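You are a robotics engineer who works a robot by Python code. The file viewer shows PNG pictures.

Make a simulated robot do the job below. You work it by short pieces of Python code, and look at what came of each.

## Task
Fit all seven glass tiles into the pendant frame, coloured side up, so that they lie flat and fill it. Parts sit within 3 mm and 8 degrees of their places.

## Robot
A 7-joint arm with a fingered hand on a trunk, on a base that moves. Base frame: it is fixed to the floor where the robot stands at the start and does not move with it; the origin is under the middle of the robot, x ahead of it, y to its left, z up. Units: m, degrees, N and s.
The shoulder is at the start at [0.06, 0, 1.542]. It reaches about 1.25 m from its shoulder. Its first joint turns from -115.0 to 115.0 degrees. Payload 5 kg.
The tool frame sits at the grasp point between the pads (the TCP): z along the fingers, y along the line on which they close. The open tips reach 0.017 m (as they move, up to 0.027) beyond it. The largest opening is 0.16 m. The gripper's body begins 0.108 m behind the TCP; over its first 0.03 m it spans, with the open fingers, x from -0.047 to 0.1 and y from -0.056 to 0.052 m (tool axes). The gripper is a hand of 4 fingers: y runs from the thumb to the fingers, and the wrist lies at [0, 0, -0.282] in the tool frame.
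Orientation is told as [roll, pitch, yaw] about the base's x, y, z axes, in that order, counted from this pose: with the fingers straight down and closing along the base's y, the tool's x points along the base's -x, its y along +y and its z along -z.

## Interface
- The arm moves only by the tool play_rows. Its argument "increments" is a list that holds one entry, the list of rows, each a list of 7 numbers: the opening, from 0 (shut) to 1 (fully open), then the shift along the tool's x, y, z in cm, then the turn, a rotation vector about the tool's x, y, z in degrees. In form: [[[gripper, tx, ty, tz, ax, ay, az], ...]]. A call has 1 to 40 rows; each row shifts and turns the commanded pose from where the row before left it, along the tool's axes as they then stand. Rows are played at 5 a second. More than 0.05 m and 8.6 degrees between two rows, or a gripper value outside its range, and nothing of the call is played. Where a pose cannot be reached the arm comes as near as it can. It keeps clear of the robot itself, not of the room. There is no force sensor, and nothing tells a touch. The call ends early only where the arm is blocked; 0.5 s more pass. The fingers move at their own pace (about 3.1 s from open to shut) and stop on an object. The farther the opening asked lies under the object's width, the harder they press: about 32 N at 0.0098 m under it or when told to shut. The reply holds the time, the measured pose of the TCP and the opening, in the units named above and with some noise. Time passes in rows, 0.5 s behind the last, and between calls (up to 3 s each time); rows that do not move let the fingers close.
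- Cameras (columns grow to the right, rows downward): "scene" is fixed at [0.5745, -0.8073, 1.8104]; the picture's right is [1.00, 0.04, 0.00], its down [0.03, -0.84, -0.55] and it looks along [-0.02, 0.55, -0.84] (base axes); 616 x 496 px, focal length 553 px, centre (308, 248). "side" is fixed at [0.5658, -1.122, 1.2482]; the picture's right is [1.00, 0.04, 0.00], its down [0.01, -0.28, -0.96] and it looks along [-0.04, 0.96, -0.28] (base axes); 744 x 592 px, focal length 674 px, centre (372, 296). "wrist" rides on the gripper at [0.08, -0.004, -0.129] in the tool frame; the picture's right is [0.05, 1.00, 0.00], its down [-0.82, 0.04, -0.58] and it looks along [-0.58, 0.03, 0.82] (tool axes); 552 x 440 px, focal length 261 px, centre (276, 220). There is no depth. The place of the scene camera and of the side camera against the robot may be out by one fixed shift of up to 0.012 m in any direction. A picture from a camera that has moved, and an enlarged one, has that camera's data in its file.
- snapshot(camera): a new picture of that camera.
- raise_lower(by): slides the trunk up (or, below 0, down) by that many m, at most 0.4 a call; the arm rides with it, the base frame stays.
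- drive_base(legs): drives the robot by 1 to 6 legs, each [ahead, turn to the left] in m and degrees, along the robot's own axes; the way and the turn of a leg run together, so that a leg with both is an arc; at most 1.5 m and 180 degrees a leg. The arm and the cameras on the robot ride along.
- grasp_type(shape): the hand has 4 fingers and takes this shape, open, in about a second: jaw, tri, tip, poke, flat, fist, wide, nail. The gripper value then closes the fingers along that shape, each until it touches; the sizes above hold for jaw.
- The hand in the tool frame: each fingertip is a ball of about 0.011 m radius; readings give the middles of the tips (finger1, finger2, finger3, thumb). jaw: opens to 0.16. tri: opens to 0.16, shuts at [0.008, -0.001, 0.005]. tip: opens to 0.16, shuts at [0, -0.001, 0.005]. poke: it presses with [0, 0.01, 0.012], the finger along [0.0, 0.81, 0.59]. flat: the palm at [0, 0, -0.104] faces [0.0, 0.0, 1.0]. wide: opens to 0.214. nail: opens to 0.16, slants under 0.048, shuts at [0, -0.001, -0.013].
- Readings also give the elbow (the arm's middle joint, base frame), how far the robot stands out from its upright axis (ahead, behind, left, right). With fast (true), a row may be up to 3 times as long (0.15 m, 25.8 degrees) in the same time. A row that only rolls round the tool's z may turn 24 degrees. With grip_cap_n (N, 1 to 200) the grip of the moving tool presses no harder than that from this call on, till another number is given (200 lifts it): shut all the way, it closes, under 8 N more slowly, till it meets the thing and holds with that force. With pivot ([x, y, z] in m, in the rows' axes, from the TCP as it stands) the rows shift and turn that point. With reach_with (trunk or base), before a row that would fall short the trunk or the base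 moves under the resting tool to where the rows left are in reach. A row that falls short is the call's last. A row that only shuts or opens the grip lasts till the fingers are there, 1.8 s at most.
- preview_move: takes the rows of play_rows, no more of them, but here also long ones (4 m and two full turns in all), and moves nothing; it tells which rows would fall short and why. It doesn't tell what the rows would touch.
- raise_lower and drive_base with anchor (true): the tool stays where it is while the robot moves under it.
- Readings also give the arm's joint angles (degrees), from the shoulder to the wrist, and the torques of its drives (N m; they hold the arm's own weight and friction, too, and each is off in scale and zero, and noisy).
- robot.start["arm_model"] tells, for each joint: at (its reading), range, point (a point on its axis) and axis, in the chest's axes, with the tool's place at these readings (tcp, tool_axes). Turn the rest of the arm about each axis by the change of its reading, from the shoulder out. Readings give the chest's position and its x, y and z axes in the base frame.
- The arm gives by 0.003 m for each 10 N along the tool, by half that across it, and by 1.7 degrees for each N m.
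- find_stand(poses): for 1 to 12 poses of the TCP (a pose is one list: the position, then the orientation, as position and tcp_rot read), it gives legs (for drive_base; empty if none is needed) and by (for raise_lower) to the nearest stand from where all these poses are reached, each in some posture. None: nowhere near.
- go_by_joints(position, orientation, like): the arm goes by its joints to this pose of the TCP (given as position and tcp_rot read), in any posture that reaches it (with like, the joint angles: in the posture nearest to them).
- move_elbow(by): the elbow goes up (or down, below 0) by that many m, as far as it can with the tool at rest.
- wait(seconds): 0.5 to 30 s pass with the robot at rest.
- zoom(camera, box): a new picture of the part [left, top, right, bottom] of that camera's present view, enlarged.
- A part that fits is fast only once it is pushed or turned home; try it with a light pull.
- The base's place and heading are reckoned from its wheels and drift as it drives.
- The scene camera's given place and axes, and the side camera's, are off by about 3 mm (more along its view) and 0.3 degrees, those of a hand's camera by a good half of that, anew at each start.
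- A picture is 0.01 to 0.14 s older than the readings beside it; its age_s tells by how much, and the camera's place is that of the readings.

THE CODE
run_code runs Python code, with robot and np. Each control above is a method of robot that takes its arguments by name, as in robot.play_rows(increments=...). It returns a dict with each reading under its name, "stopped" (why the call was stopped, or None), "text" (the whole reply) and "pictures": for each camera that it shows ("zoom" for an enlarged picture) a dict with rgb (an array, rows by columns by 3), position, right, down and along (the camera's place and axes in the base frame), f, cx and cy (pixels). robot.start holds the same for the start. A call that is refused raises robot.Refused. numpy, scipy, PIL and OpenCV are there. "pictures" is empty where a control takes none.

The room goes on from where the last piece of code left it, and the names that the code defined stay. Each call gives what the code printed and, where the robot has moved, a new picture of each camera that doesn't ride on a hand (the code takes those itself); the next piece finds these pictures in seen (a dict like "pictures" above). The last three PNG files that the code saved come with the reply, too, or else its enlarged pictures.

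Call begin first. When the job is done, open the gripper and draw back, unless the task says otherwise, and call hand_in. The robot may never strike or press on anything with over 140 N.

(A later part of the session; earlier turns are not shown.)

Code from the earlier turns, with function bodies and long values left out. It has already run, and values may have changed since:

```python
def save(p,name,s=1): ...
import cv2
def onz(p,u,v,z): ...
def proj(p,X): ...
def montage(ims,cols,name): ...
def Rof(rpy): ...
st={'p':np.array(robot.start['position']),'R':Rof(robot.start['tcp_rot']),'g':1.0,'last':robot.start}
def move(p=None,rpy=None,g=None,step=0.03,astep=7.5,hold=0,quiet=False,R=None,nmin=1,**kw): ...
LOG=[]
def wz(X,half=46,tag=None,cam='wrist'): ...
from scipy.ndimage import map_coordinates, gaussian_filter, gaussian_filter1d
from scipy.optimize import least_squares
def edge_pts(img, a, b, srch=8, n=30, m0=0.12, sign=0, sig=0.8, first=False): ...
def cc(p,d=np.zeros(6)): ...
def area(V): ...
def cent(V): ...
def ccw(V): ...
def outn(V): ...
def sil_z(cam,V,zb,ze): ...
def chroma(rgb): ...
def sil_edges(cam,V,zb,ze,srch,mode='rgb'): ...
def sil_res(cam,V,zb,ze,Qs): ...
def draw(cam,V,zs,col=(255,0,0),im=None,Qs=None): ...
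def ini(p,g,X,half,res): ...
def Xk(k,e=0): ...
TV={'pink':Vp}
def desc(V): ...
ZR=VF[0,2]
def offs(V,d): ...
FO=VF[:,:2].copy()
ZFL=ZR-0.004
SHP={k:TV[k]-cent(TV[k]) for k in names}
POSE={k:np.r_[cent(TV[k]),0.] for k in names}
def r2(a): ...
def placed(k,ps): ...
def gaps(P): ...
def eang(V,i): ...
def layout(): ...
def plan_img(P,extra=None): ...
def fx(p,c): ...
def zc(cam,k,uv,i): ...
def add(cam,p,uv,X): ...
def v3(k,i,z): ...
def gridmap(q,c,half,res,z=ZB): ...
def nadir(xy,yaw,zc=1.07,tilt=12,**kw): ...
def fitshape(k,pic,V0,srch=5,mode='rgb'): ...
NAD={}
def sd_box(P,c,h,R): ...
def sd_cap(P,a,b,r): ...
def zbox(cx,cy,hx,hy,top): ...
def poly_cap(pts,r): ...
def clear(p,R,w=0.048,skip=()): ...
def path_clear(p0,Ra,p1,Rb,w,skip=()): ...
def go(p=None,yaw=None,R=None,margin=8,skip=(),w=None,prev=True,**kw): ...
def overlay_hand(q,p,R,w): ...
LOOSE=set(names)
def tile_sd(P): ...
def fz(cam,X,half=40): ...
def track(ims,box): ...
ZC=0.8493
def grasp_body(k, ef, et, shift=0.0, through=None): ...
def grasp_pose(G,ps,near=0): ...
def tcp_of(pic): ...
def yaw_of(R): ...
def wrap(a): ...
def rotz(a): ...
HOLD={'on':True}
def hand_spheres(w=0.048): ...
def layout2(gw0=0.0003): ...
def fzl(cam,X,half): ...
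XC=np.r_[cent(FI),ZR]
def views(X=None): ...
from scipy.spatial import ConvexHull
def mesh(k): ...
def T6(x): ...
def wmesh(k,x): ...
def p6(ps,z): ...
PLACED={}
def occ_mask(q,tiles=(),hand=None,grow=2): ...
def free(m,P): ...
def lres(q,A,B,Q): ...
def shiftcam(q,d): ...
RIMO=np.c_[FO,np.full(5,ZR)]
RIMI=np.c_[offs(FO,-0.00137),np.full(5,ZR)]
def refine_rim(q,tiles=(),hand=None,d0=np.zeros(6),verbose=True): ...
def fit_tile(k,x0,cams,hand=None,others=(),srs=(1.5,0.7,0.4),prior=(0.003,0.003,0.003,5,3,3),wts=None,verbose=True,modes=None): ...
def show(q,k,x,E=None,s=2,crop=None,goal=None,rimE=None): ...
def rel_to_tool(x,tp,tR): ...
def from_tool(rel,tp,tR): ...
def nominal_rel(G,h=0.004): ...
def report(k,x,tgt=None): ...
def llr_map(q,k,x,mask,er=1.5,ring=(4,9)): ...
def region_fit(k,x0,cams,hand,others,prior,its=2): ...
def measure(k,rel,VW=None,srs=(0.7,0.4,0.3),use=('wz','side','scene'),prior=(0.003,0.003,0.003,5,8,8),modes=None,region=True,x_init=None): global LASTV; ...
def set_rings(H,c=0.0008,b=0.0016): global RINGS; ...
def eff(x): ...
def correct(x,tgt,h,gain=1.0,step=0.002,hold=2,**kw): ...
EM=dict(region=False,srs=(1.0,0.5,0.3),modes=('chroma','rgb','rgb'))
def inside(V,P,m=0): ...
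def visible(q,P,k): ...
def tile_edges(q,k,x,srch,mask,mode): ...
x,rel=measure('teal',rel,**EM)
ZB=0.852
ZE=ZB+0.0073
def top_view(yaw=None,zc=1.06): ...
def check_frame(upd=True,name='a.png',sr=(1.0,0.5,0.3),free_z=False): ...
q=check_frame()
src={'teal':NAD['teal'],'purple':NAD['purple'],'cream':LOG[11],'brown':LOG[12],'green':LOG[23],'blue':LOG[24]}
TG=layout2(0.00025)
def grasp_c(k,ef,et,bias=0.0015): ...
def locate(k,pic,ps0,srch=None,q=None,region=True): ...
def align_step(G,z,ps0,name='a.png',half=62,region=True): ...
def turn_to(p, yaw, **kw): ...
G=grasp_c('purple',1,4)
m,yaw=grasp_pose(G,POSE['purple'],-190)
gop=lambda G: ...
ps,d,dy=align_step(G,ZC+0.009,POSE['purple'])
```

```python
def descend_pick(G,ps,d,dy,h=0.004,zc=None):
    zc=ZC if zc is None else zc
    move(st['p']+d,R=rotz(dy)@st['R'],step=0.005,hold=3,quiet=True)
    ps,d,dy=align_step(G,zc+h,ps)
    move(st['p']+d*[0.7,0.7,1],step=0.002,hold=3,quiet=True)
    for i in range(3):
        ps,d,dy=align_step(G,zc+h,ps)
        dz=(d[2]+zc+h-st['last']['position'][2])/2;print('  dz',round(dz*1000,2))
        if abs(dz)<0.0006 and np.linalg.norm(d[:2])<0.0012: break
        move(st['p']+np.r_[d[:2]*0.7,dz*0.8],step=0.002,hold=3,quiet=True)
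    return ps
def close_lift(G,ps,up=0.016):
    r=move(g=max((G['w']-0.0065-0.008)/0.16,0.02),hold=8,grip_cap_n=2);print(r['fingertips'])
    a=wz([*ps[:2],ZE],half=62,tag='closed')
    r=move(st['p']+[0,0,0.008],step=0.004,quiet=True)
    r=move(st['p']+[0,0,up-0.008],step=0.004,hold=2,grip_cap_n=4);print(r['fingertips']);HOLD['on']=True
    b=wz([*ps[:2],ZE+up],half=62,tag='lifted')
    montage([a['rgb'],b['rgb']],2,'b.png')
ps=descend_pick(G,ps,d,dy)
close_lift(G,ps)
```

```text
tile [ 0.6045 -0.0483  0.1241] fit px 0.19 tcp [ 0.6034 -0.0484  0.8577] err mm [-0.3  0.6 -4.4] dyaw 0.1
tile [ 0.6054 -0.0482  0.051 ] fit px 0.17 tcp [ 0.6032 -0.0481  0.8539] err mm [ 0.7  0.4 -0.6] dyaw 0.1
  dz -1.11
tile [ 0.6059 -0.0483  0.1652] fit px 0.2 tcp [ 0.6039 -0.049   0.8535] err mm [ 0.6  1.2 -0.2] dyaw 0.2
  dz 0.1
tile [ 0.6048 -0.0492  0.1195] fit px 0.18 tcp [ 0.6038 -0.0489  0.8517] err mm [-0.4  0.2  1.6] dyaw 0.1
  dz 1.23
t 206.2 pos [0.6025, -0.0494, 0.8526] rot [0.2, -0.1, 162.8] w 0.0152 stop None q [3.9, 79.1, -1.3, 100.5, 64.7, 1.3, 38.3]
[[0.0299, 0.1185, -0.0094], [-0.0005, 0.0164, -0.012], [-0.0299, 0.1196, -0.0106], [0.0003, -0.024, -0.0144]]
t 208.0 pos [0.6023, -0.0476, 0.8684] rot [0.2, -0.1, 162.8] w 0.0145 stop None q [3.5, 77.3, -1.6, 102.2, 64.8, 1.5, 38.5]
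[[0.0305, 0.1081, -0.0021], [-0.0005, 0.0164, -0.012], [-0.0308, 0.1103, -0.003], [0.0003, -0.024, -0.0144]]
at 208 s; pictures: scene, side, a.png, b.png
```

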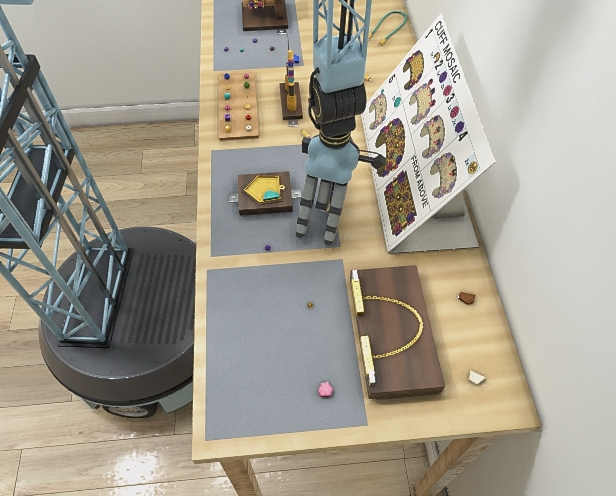

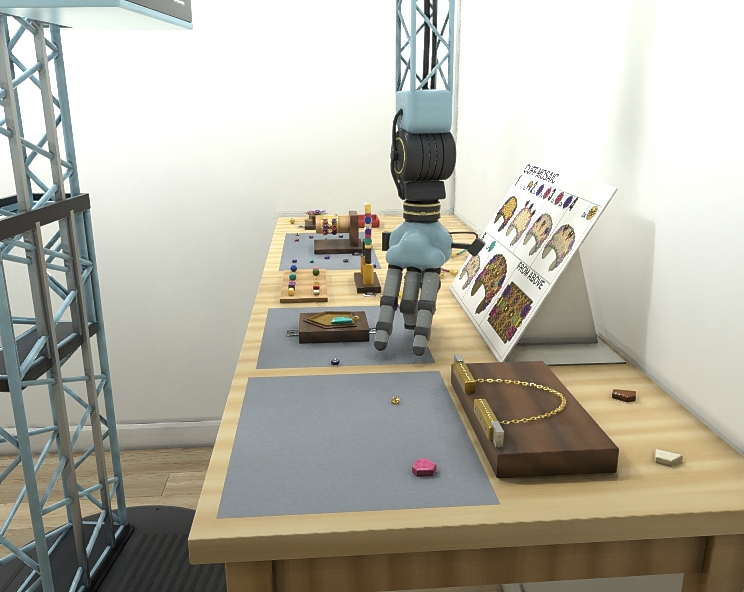

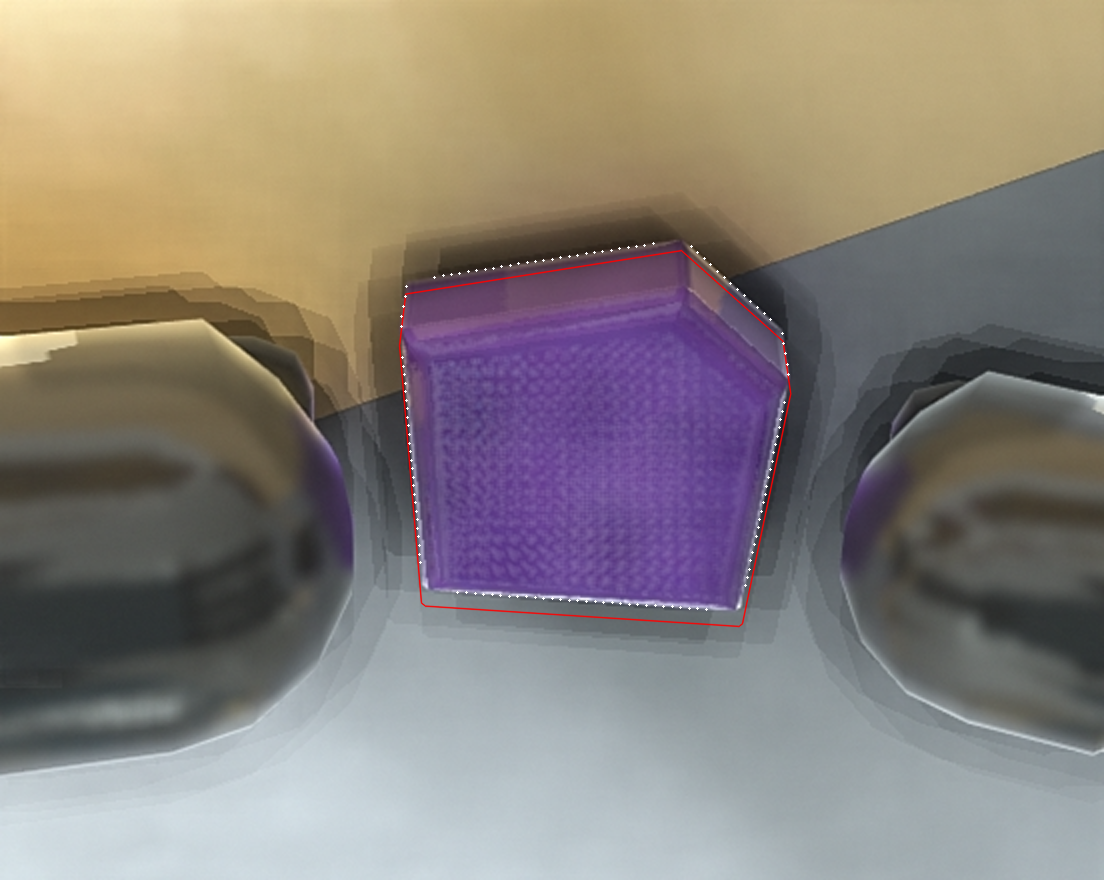

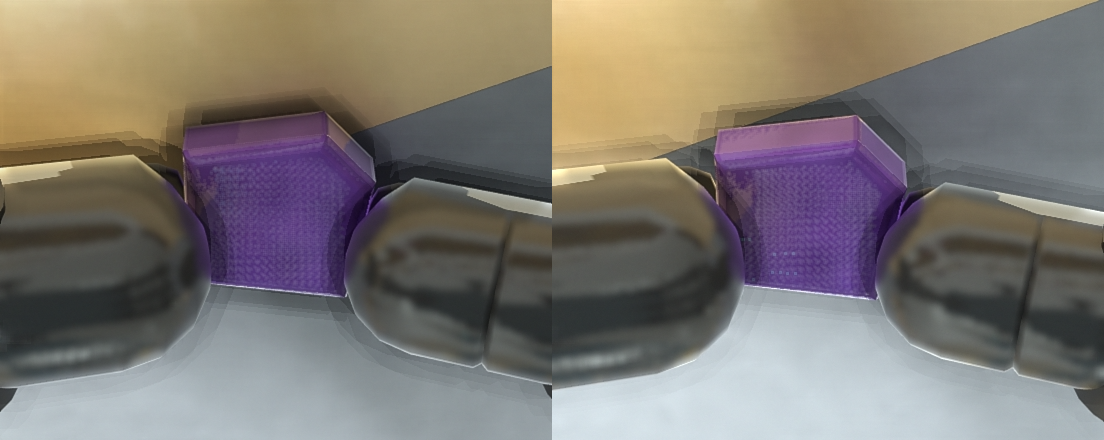

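```python
def rob(r): return np.sign(r)*np.sqrt(np.log1p(r**2))
def fit_tile(k,x0,cams,hand=None,others=(),srs=(1.5,0.7,0.4),prior=(0.003,0.003,0.003,5,3,3),wts=None,verbose=True,modes=None,scale=False):
    x=np.r_[np.array(x0,float),0];x00=x.copy();Mb=mesh(k);pr=np.r_[prior,0.03 if scale else 1e-6]
    masks=[occ_mask(q,[],hand,1) for q in cams]
    sc=[q['f']/((x[:3]-q['position'])@q['along'])/1000 for q in cams]
    for it,sr in enumerate(srs):
        Es=[tile_edges(q,k,x[:6],max(2,sr*s_),m,(modes[it] if modes else 'rgb')) for q,s_,m in zip(cams,sc,masks)]
        sg=0.25 if it==0 else 0.12
        def res(x):
            R,t=T6(x);M=(Mb*[1+x[6],1+x[6],1])@R.T+t
            return np.concatenate([rob(lres(q,M[i],M[j],Q)/s_/sg) for q,E,s_ in zip(cams,Es,sc) for i,j,Q in E]+[(x-x00)/pr*2])
        s=least_squares(res,x,x_scale=[0.001]*3+[1]*3+[0.01]);x=s.x
    if verbose: print(k,'n',[sum(len(e[2]) for e in E) for E in Es],'med mm',round(np.median(abs(s.fun[:-7]))*0.12,3),'scale',round(x[6],4))
    return x[:6],Es
xx,_=fit_tile('teal',PLACED['teal'],[q],srs=(0.5,0.3),prior=(0.003,0.003,0.00002,5,0.02,0.02),scale=True)
LOOSE.discard('purple')
m,yaw=grasp_pose(G,TG['purple'],-260)
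go([*st['p'][:2],0.925],margin=0,quiet=True,step=0.012)
turn_to([*m,0.925],yaw,step=0.02,astep=7)
go([*m,0.887],hold=3,step=0.01,margin=5)
rel=nominal_rel(G,0.0045)
x,rel=measure('purple',rel,use=('wz','side'))
```

```text
teal n [88] med mm 0.012 scale 0.0003
t 212.3 pos [0.4758, -0.0096, 0.9241] rot [-0.2, -0.3, 92.6] w 0.0144 stop None q [35.4, 80.4, 30.9, 123.3, 56.8, -36.8, 96.8]
t 213.8 pos [0.4731, -0.0085, 0.8875] rot [-0.2, -0.2, 92.8] w 0.0144 stop None q [35.1, 84.7, 29.6, 120.0, 54.0, -37.1, 97.5]
rim: n 266 med px 0.18 d mm [-0.42 -1.41 -0.54] [ 0.06  0.   -0.06]
purple: err xy [ 2.86 -0.27] yaw -1.75 above floor 10.19 tilt [-6.5  1.6] wall gaps [-2.8, 0.3]
purple n [76, 43] med mm 0.038 scale 0.0
purple: err xy [2.93 0.07] yaw -2.78 above floor 9.85 tilt [-5.   1.4] wall gaps [-3.08, -0.23]
tcp [ 0.4746 -0.0092  0.888 ] in hand mm [ 1.34 -1.71  2.98] was [1.5  0.05 1.8 ] turn [-1.8  5.2  2.8]
at 214 s; pictures: scene, side, a.png
```

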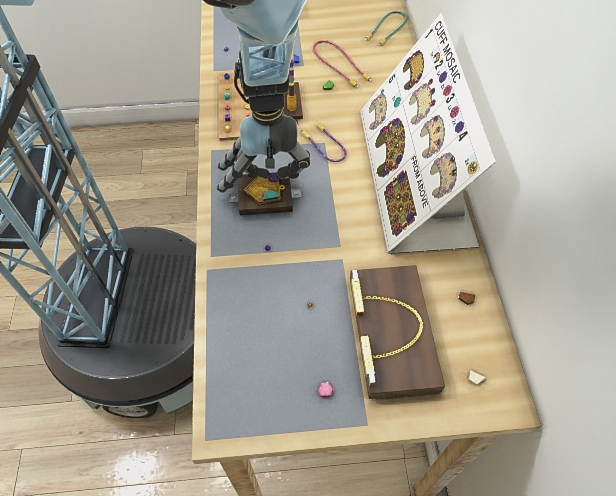

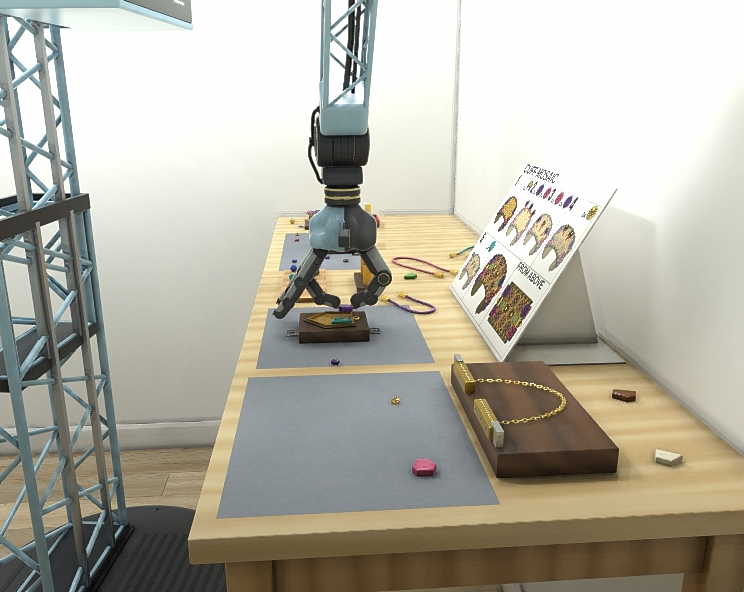

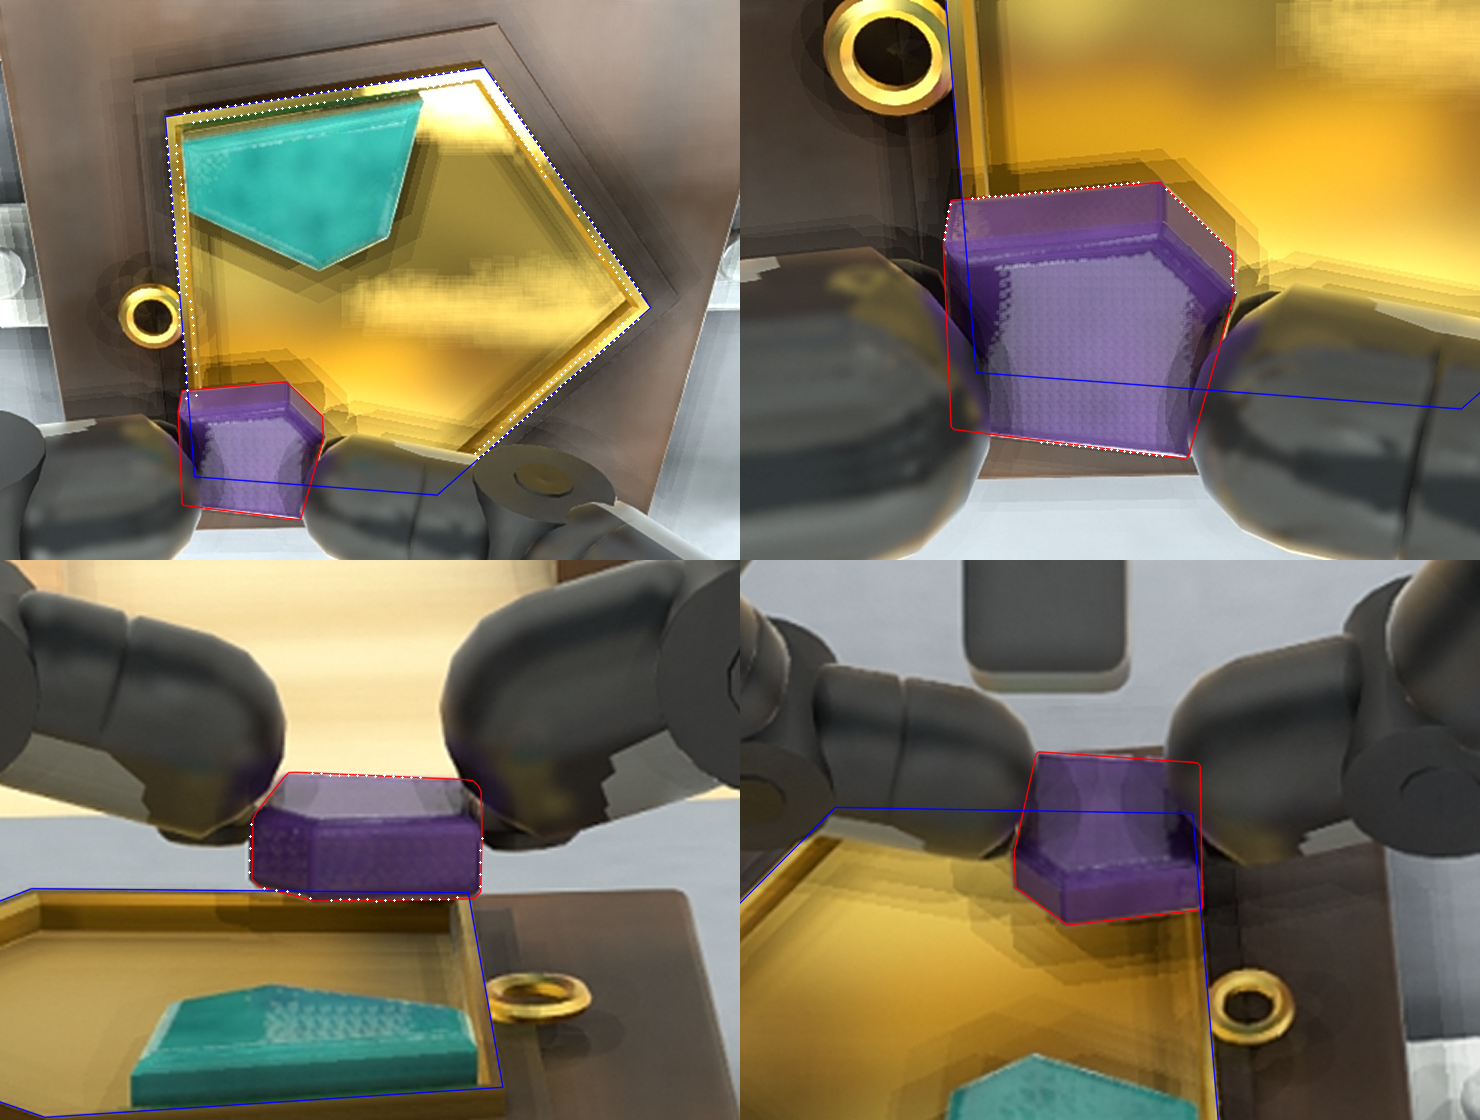

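```python
def servo(k,x,rel,tgt,h,n=3,tol=0.00035,toly=0.8,tolz=0.0008,**kw):
    for i in range(n):
        correct(x,tgt,h,gain=1.0 if i==0 else 0.8,step=0.0015)
        x,rel=measure(k,rel,**{**EM,**kw});e=eff(x)[:2]-tgt[:2];print('  eff err',np.round(e*1000,2))
        if np.linalg.norm(e)<tol and abs(wrap(x[3]-tgt[2]))<toly and abs(x[2]-ZFL-h)<tolz: break
    return x,rel
tgt=TG['purple']+[-0.0004,-0.0004,0]
x,rel=servo('purple',x,rel,tgt,0.0058,tol=0.0005)
x,rel=servo('purple',x,rel,tgt,0.0022,n=1)
```

```text
move [-3.52 -1.07 -4.05] 2.78
rim: n 258 med px 0.24 d mm [ 0.2  -0.44  0.51] [ 0.05  0.01 -0.04]
purple n [76, 44, 23] med mm 0.036 scale 0.0
purple: err xy [ 0.83 -0.92] yaw -0.42 above floor 6.42 tilt [-4.4 -0.5] wall gaps [-0.49, 1.17]
tcp [ 0.4723 -0.0101  0.8843] in hand mm [ 1.5  -1.87  2.72] was [ 1.34 -1.71  2.98] turn [ 2.1 -0.6  0.4]
  eff err [ 1.19 -0.14]
  move [-0.96  0.09 -0.62] 0.34
rim: n 238 med px 0.11 d mm [0.05 0.94 1.11] [ 0.    0.01 -0.04]
purple n [78, 44, 23] med mm 0.048 scale 0.0
purple: err xy [-0.53 -1.14] yaw 0.61 above floor 6.42 tilt [-4.4  1. ] wall gaps [0.9, 1.31]
tcp [ 0.4712 -0.01    0.8841] in hand mm [ 1.81 -1.51  2.49] was [ 1.5  -1.87  2.72] turn [-1.6 -0.1 -1. ]
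  eff err [-0.05 -0.35]
  move [ 0.07  0.38 -4.22] -0.61
rim: n 243 med px 0.18 d mm [ 0.1  -0.74  0.77] [ 0.    0.04 -0.04]
purple n [79, 44, 23] med mm 0.07 scale 0.0
purple: err xy [-1.63 -0.89] yaw 0.56 above floor 1.77 tilt [-5.5  1.6] wall gaps [1.97, 1.06]
tcp [ 0.4703 -0.0099  0.8798] in hand mm [ 1.67 -1.39  2.88] was [ 1.81 -1.51  2.49] turn [-0.7  1.  -0.4]
  eff err [-1.09 -0.01]
at 217 s; pictures: scene, side, a.png
```

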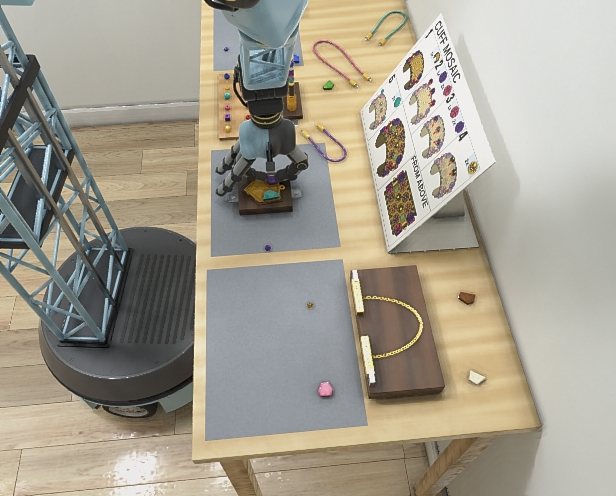

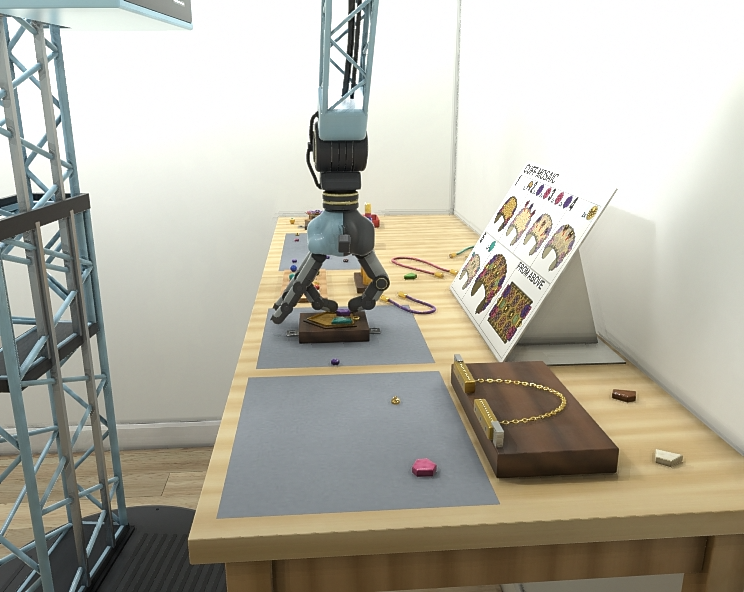

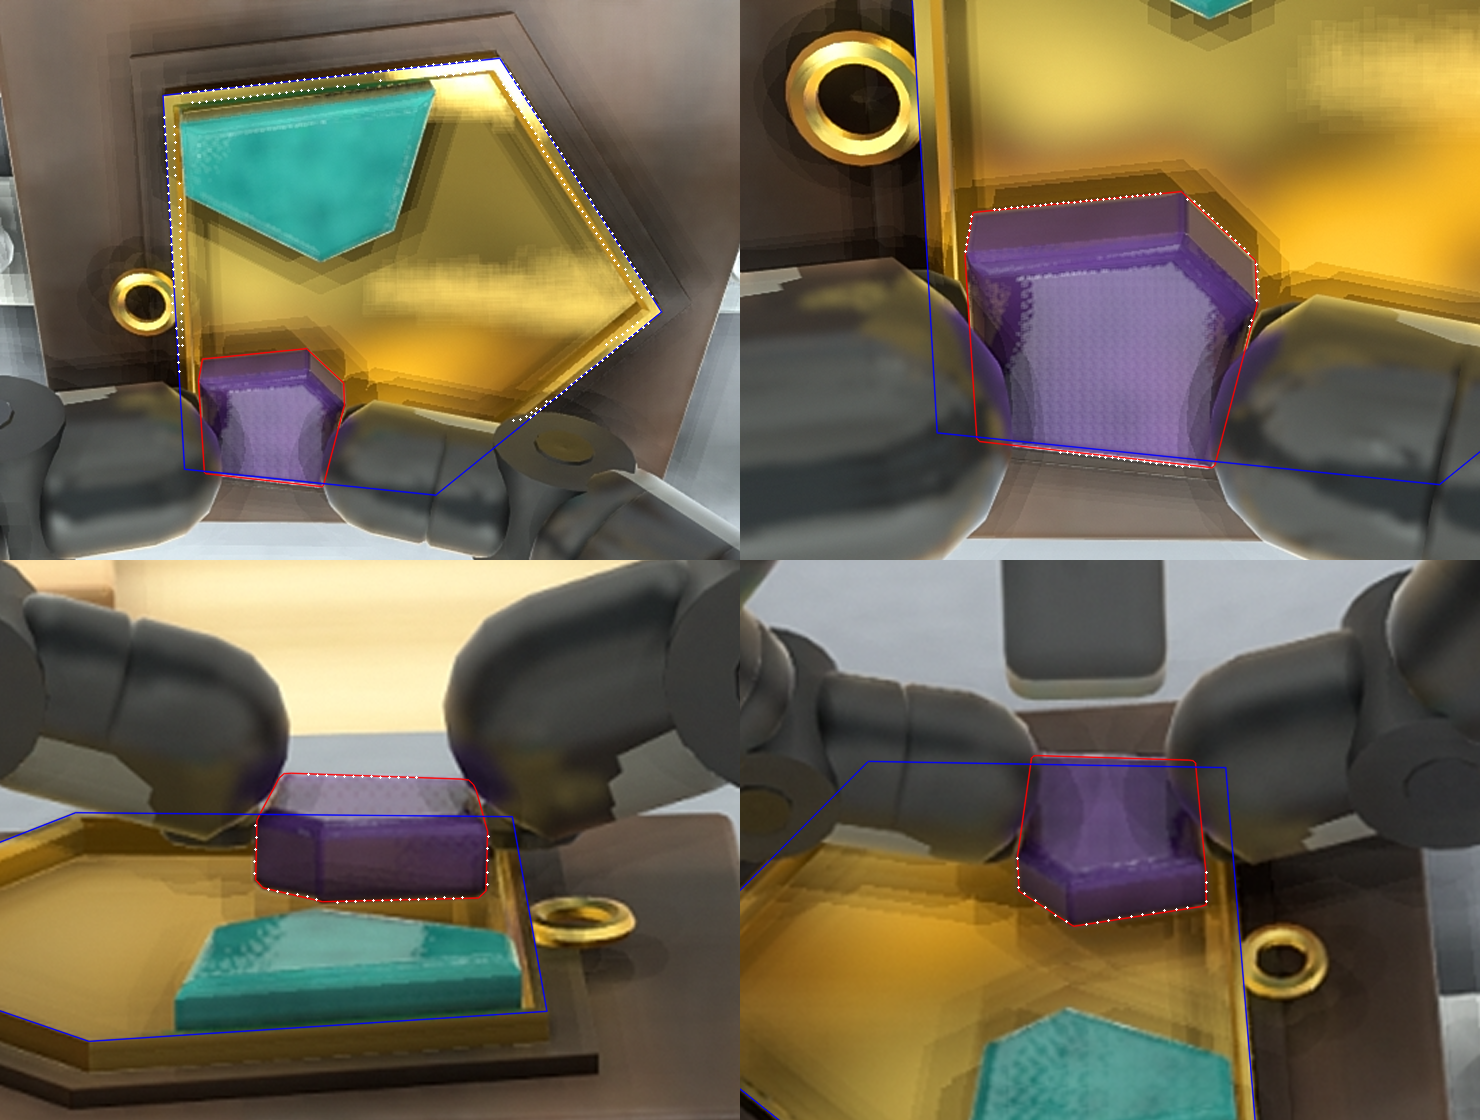

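```python
x,rel=servo('purple',x,rel,TG['purple']+[0.0001,0.0002,0],0.0002,n=2,tolz=0.0005)
```

```text
move [ 1.6   0.64 -1.57] -0.56
rim: n 254 med px 0.21 d mm [-1.04  1.15  1.  ] [-0.38  0.39 -0.01]
purple n [83, 35, 19] med mm 0.06 scale 0.0
purple: err xy [ 0.48 -0.69] yaw 0.27 above floor 0.56 tilt [-3.6  0.9] wall gaps [-0.1, 0.94]
tcp [ 0.4729 -0.0079  0.8775] in hand mm [ 3.42 -0.73  1.71] was [ 1.67 -1.39  2.88] turn [ 0.8 -1.8 -0.1]
  eff err [ 0.45 -0.57]
  move [-0.35  0.47 -0.36] -0.22
rim: n 270 med px 0.25 d mm [-1.02  1.59  1.15] [-0.57  0.41 -0.03]
purple n [85, 32, 15] med mm 0.045 scale 0.0
purple: err xy [ 0.28 -0.69] yaw -0.01 above floor 0.33 tilt [-2.1 -0.2] wall gaps [0.09, 0.99]
tcp [ 0.4729 -0.0074  0.8773] in hand mm [ 3.83 -0.47  1.77] was [ 3.42 -0.73  1.71] turn [ 1.2 -1.4  0.3]
  eff err [ 0.16 -0.71]
at 219 s; pictures: scene, side, a.png
```

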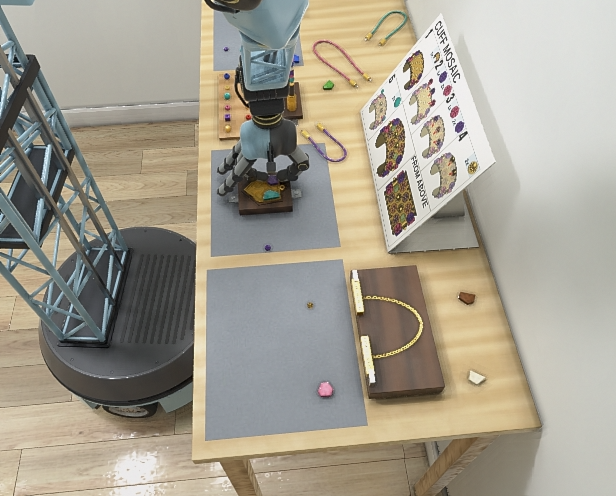

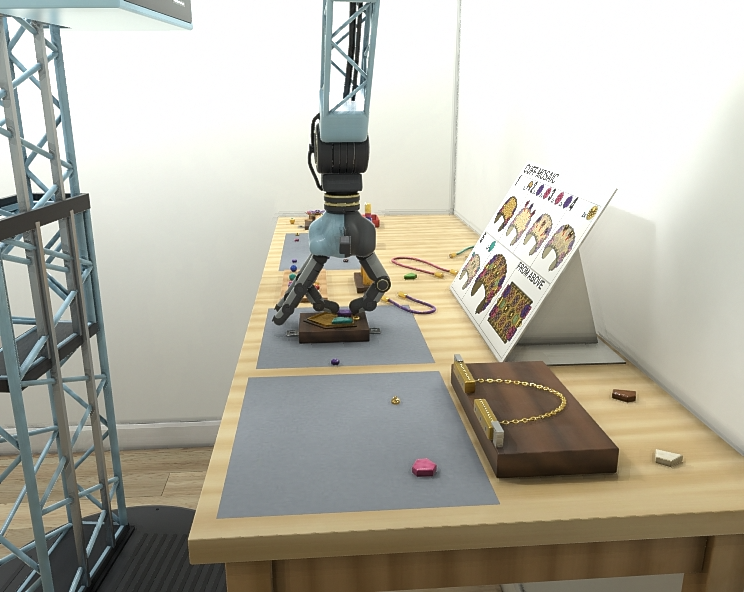

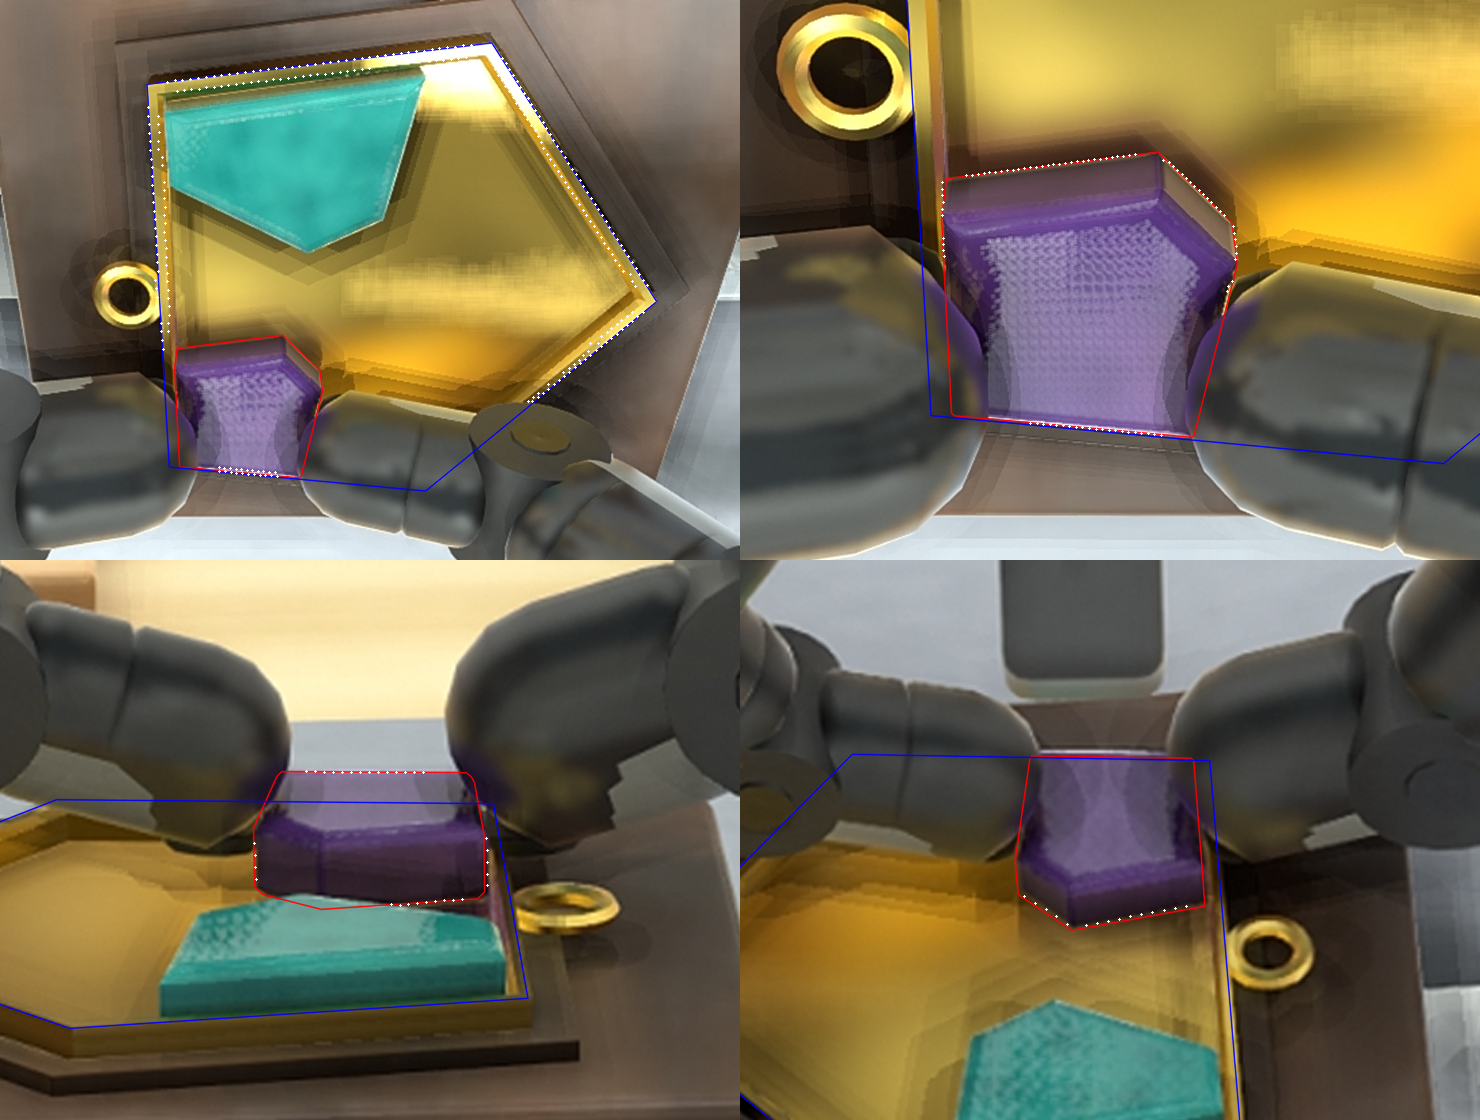

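```python
def refine_rim(q,tiles=(),hand=None,d0=np.zeros(6),verbose=True,held=None):
    img=q['rgb'][...,1].astype(float);pxmm=q['f']/((XC-q['position'])@q['along'])/1000
    def mk(qq):
        m=occ_mask(qq,tiles,hand,3)
        if hand is not None and len(tiles): m|=occ_mask(qq,tiles[-1:],None,int(2*pxmm))
        return m
    mask=mk(q);t=np.linspace(0.05,0.95,40)[:,None]
    PA,PB=[np.vstack([np.c_[V[i]*(1-t)+V[(i+1)%5]*t,np.full(40,ZR)] for i in range(5)]) for V in(offs(FO,0.0005),offs(FO,-0.0005))]
    best=(-1e9,None);h,w=img.shape;gold=gaussian_filter(np.minimum(q['rgb'][...,0],q['rgb'][...,1]*1.2).astype(float),0.7)
    a0=proj(q,PA);ok=(a0[:,0]>15)&(a0[:,0]<w-15)&(a0[:,1]>15)&(a0[:,1]<h-15);ok[ok]=mask[a0[ok,1].astype(int),a0[ok,0].astype(int)]==0
    for dx in np.arange(-3,3.01,0.4)/1000:
        for dy in np.arange(-3,3.01,0.4)/1000:
            a=proj(q,PA[ok]-[dx,dy,0]);b=proj(q,PB[ok]-[dx,dy,0])
            sc=np.clip(map_coordinates(gold,[b[:,1]-.5,b[:,0]-.5],order=1)-map_coordinates(gold,[a[:,1]-.5,a[:,0]-.5],order=1),-40,90).sum()
            if sc>best[0]: best=(sc,np.array([dx,dy,0,0,0,0]))
    d=best[1]
    for sr in(0.7,0.5,0.4):
        qq=shiftcam(q,d);mask=mk(qq);E=[]
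        for V,sg in((RIMO,1),(RIMI,-1)):
            for i in range(5):
                A,B=V[i],V[(i+1)%5];a,b=proj(qq,A),proj(qq,B);dd=b-a;nn=np.array([dd[1],-dd[0]]);s_=np.sign(nn@(proj(qq,XC)-a))
                Q=free(mask,edge_pts(img,a,b,max(2,sr*pxmm),n=40,m0=0.06,sign=sg*s_,sig=0.7))
                if len(Q)>2: E.append((A,B,Q))
        s=least_squares(lambda d:np.concatenate([rob(lres(shiftcam(q,d),*e)/0.4) for e in E]+[d[:3]/0.001,d[3:]/0.0005]),d,x_scale=0.001);d=s.x
    if verbose: print('rim: n',len(s.fun)-6,'med px',round(np.median(abs(s.fun[:-6]))*0.4,2),'d mm',np.round(d[:3]*1000,2),np.round(np.degrees(d[3:]),2))
    return d,E
def release(k,x,extra=0.007,up=0.02):
    r=move(g=(st['last']['width']+extra)/0.16,hold=4);HOLD['on']=False
    move(st['p']+[0,0,up],step=0.005,quiet=True);PLACED[k]=x.copy()
release('purple',x)
go([*st['p'][:2],0.93],margin=-50,quiet=True)
turn_to([0.47,-0.04,0.93],-180)
top_view();q=check_frame()
```

```text
t 220.5 pos [0.4709, -0.0077, 0.8753] rot [0.2, -0.1, 94.5] w 0.0217 stop None q [34.4, 85.7, 28.8, 118.9, 53.6, -36.6, 96.1]
t 225.5 pos [0.4703, -0.039, 0.9312] rot [-0.3, -0.1, 179.9] w 0.0209 stop None q [16.7, 71.2, 10.1, 124.0, 33.1, -17.5, 44.8]
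rim: n 361 med px 0.12 d mm [0.66 0.43 1.04] [ 0.01  0.   -0.09]
teal: err xy [-0.33  0.52] yaw 1.07 above floor 0.00 tilt [ 0. -0.] wall gaps [0.5, 0.39]
purple: err xy [0.34 0.26] yaw 0.20 above floor 0.00 tilt [-0.  0.] wall gaps [-0.07, 0.0]
at 227 s; pictures: scene, side, a.png
```

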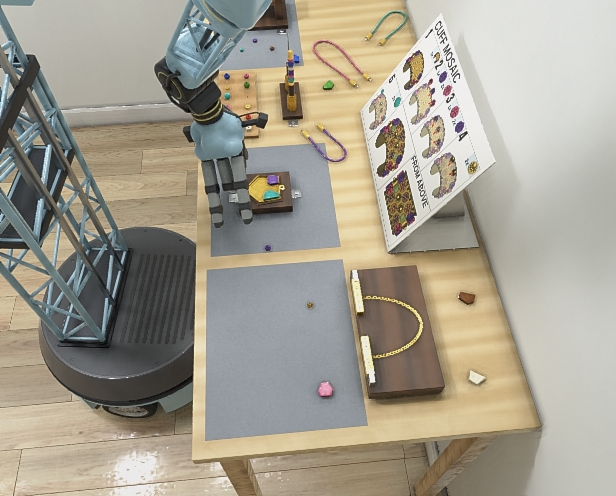

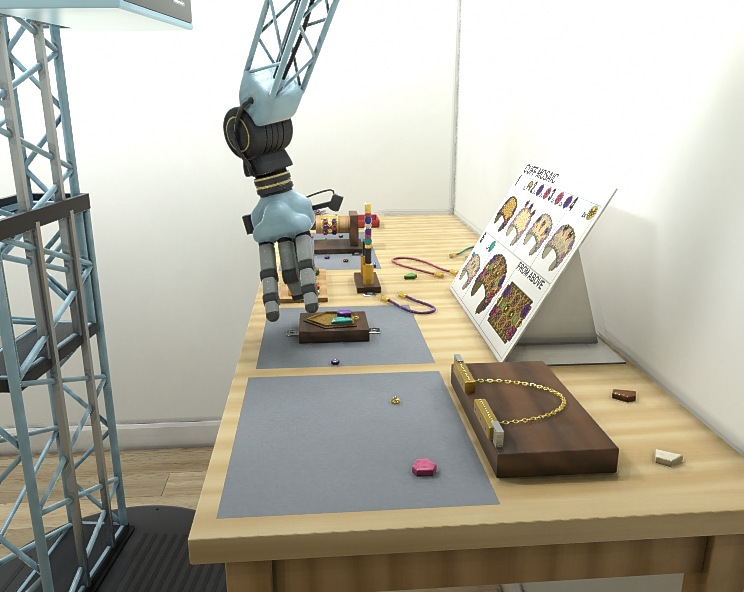

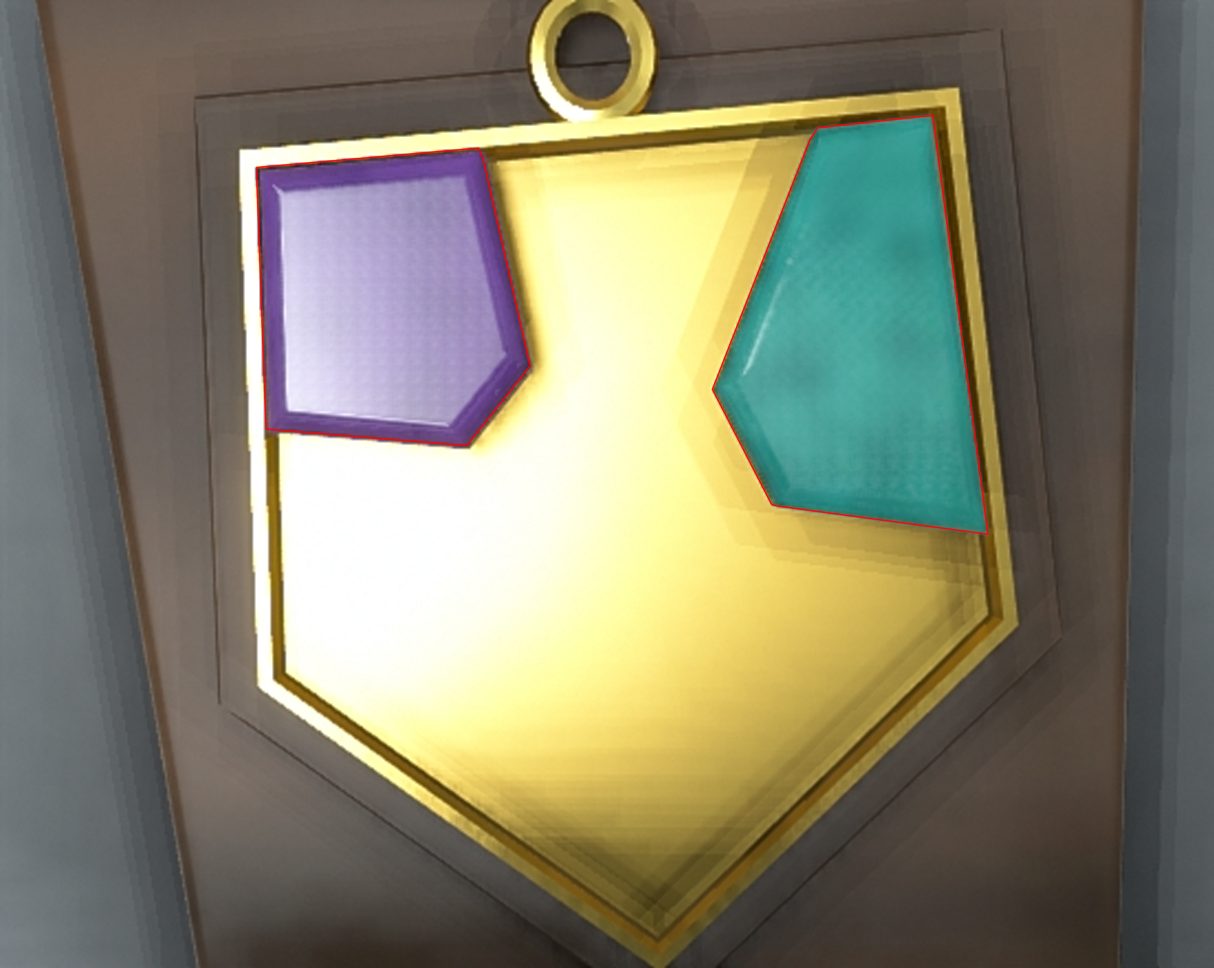

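```python
go([0.47,-0.06,0.96],yaw=-180,quiet=True);st['yaw']=-180
turn_to([0.55,-0.40,0.98],-90)
turn_to([0.74,-0.60,1.0],0,hold=3)
W1=cc(robot.snapshot(camera='wrist')['pictures']['wrist']);save(W1,'a.png',2)
pz=wz([0.97,-0.52,ZB],half=90,tag='wall');save(pz,'b.png',2)
```

```text
t 231.4 pos [0.5521, -0.4001, 0.9807] rot [-0.2, 0.3, -90.0] w 0.0209 stop None q [44.5, 67.3, 6.8, 98.3, -23.1, 16.1, -19.6]
t 234.5 pos [0.7415, -0.5981, 1.0002] rot [0.0, 0.1, 0.1] w 0.0209 stop None q [50.8, 93.0, 35.2, 33.4, -41.4, 60.6, -119.5]
at 234 s; pictures: scene, side, a.png, b.png
```

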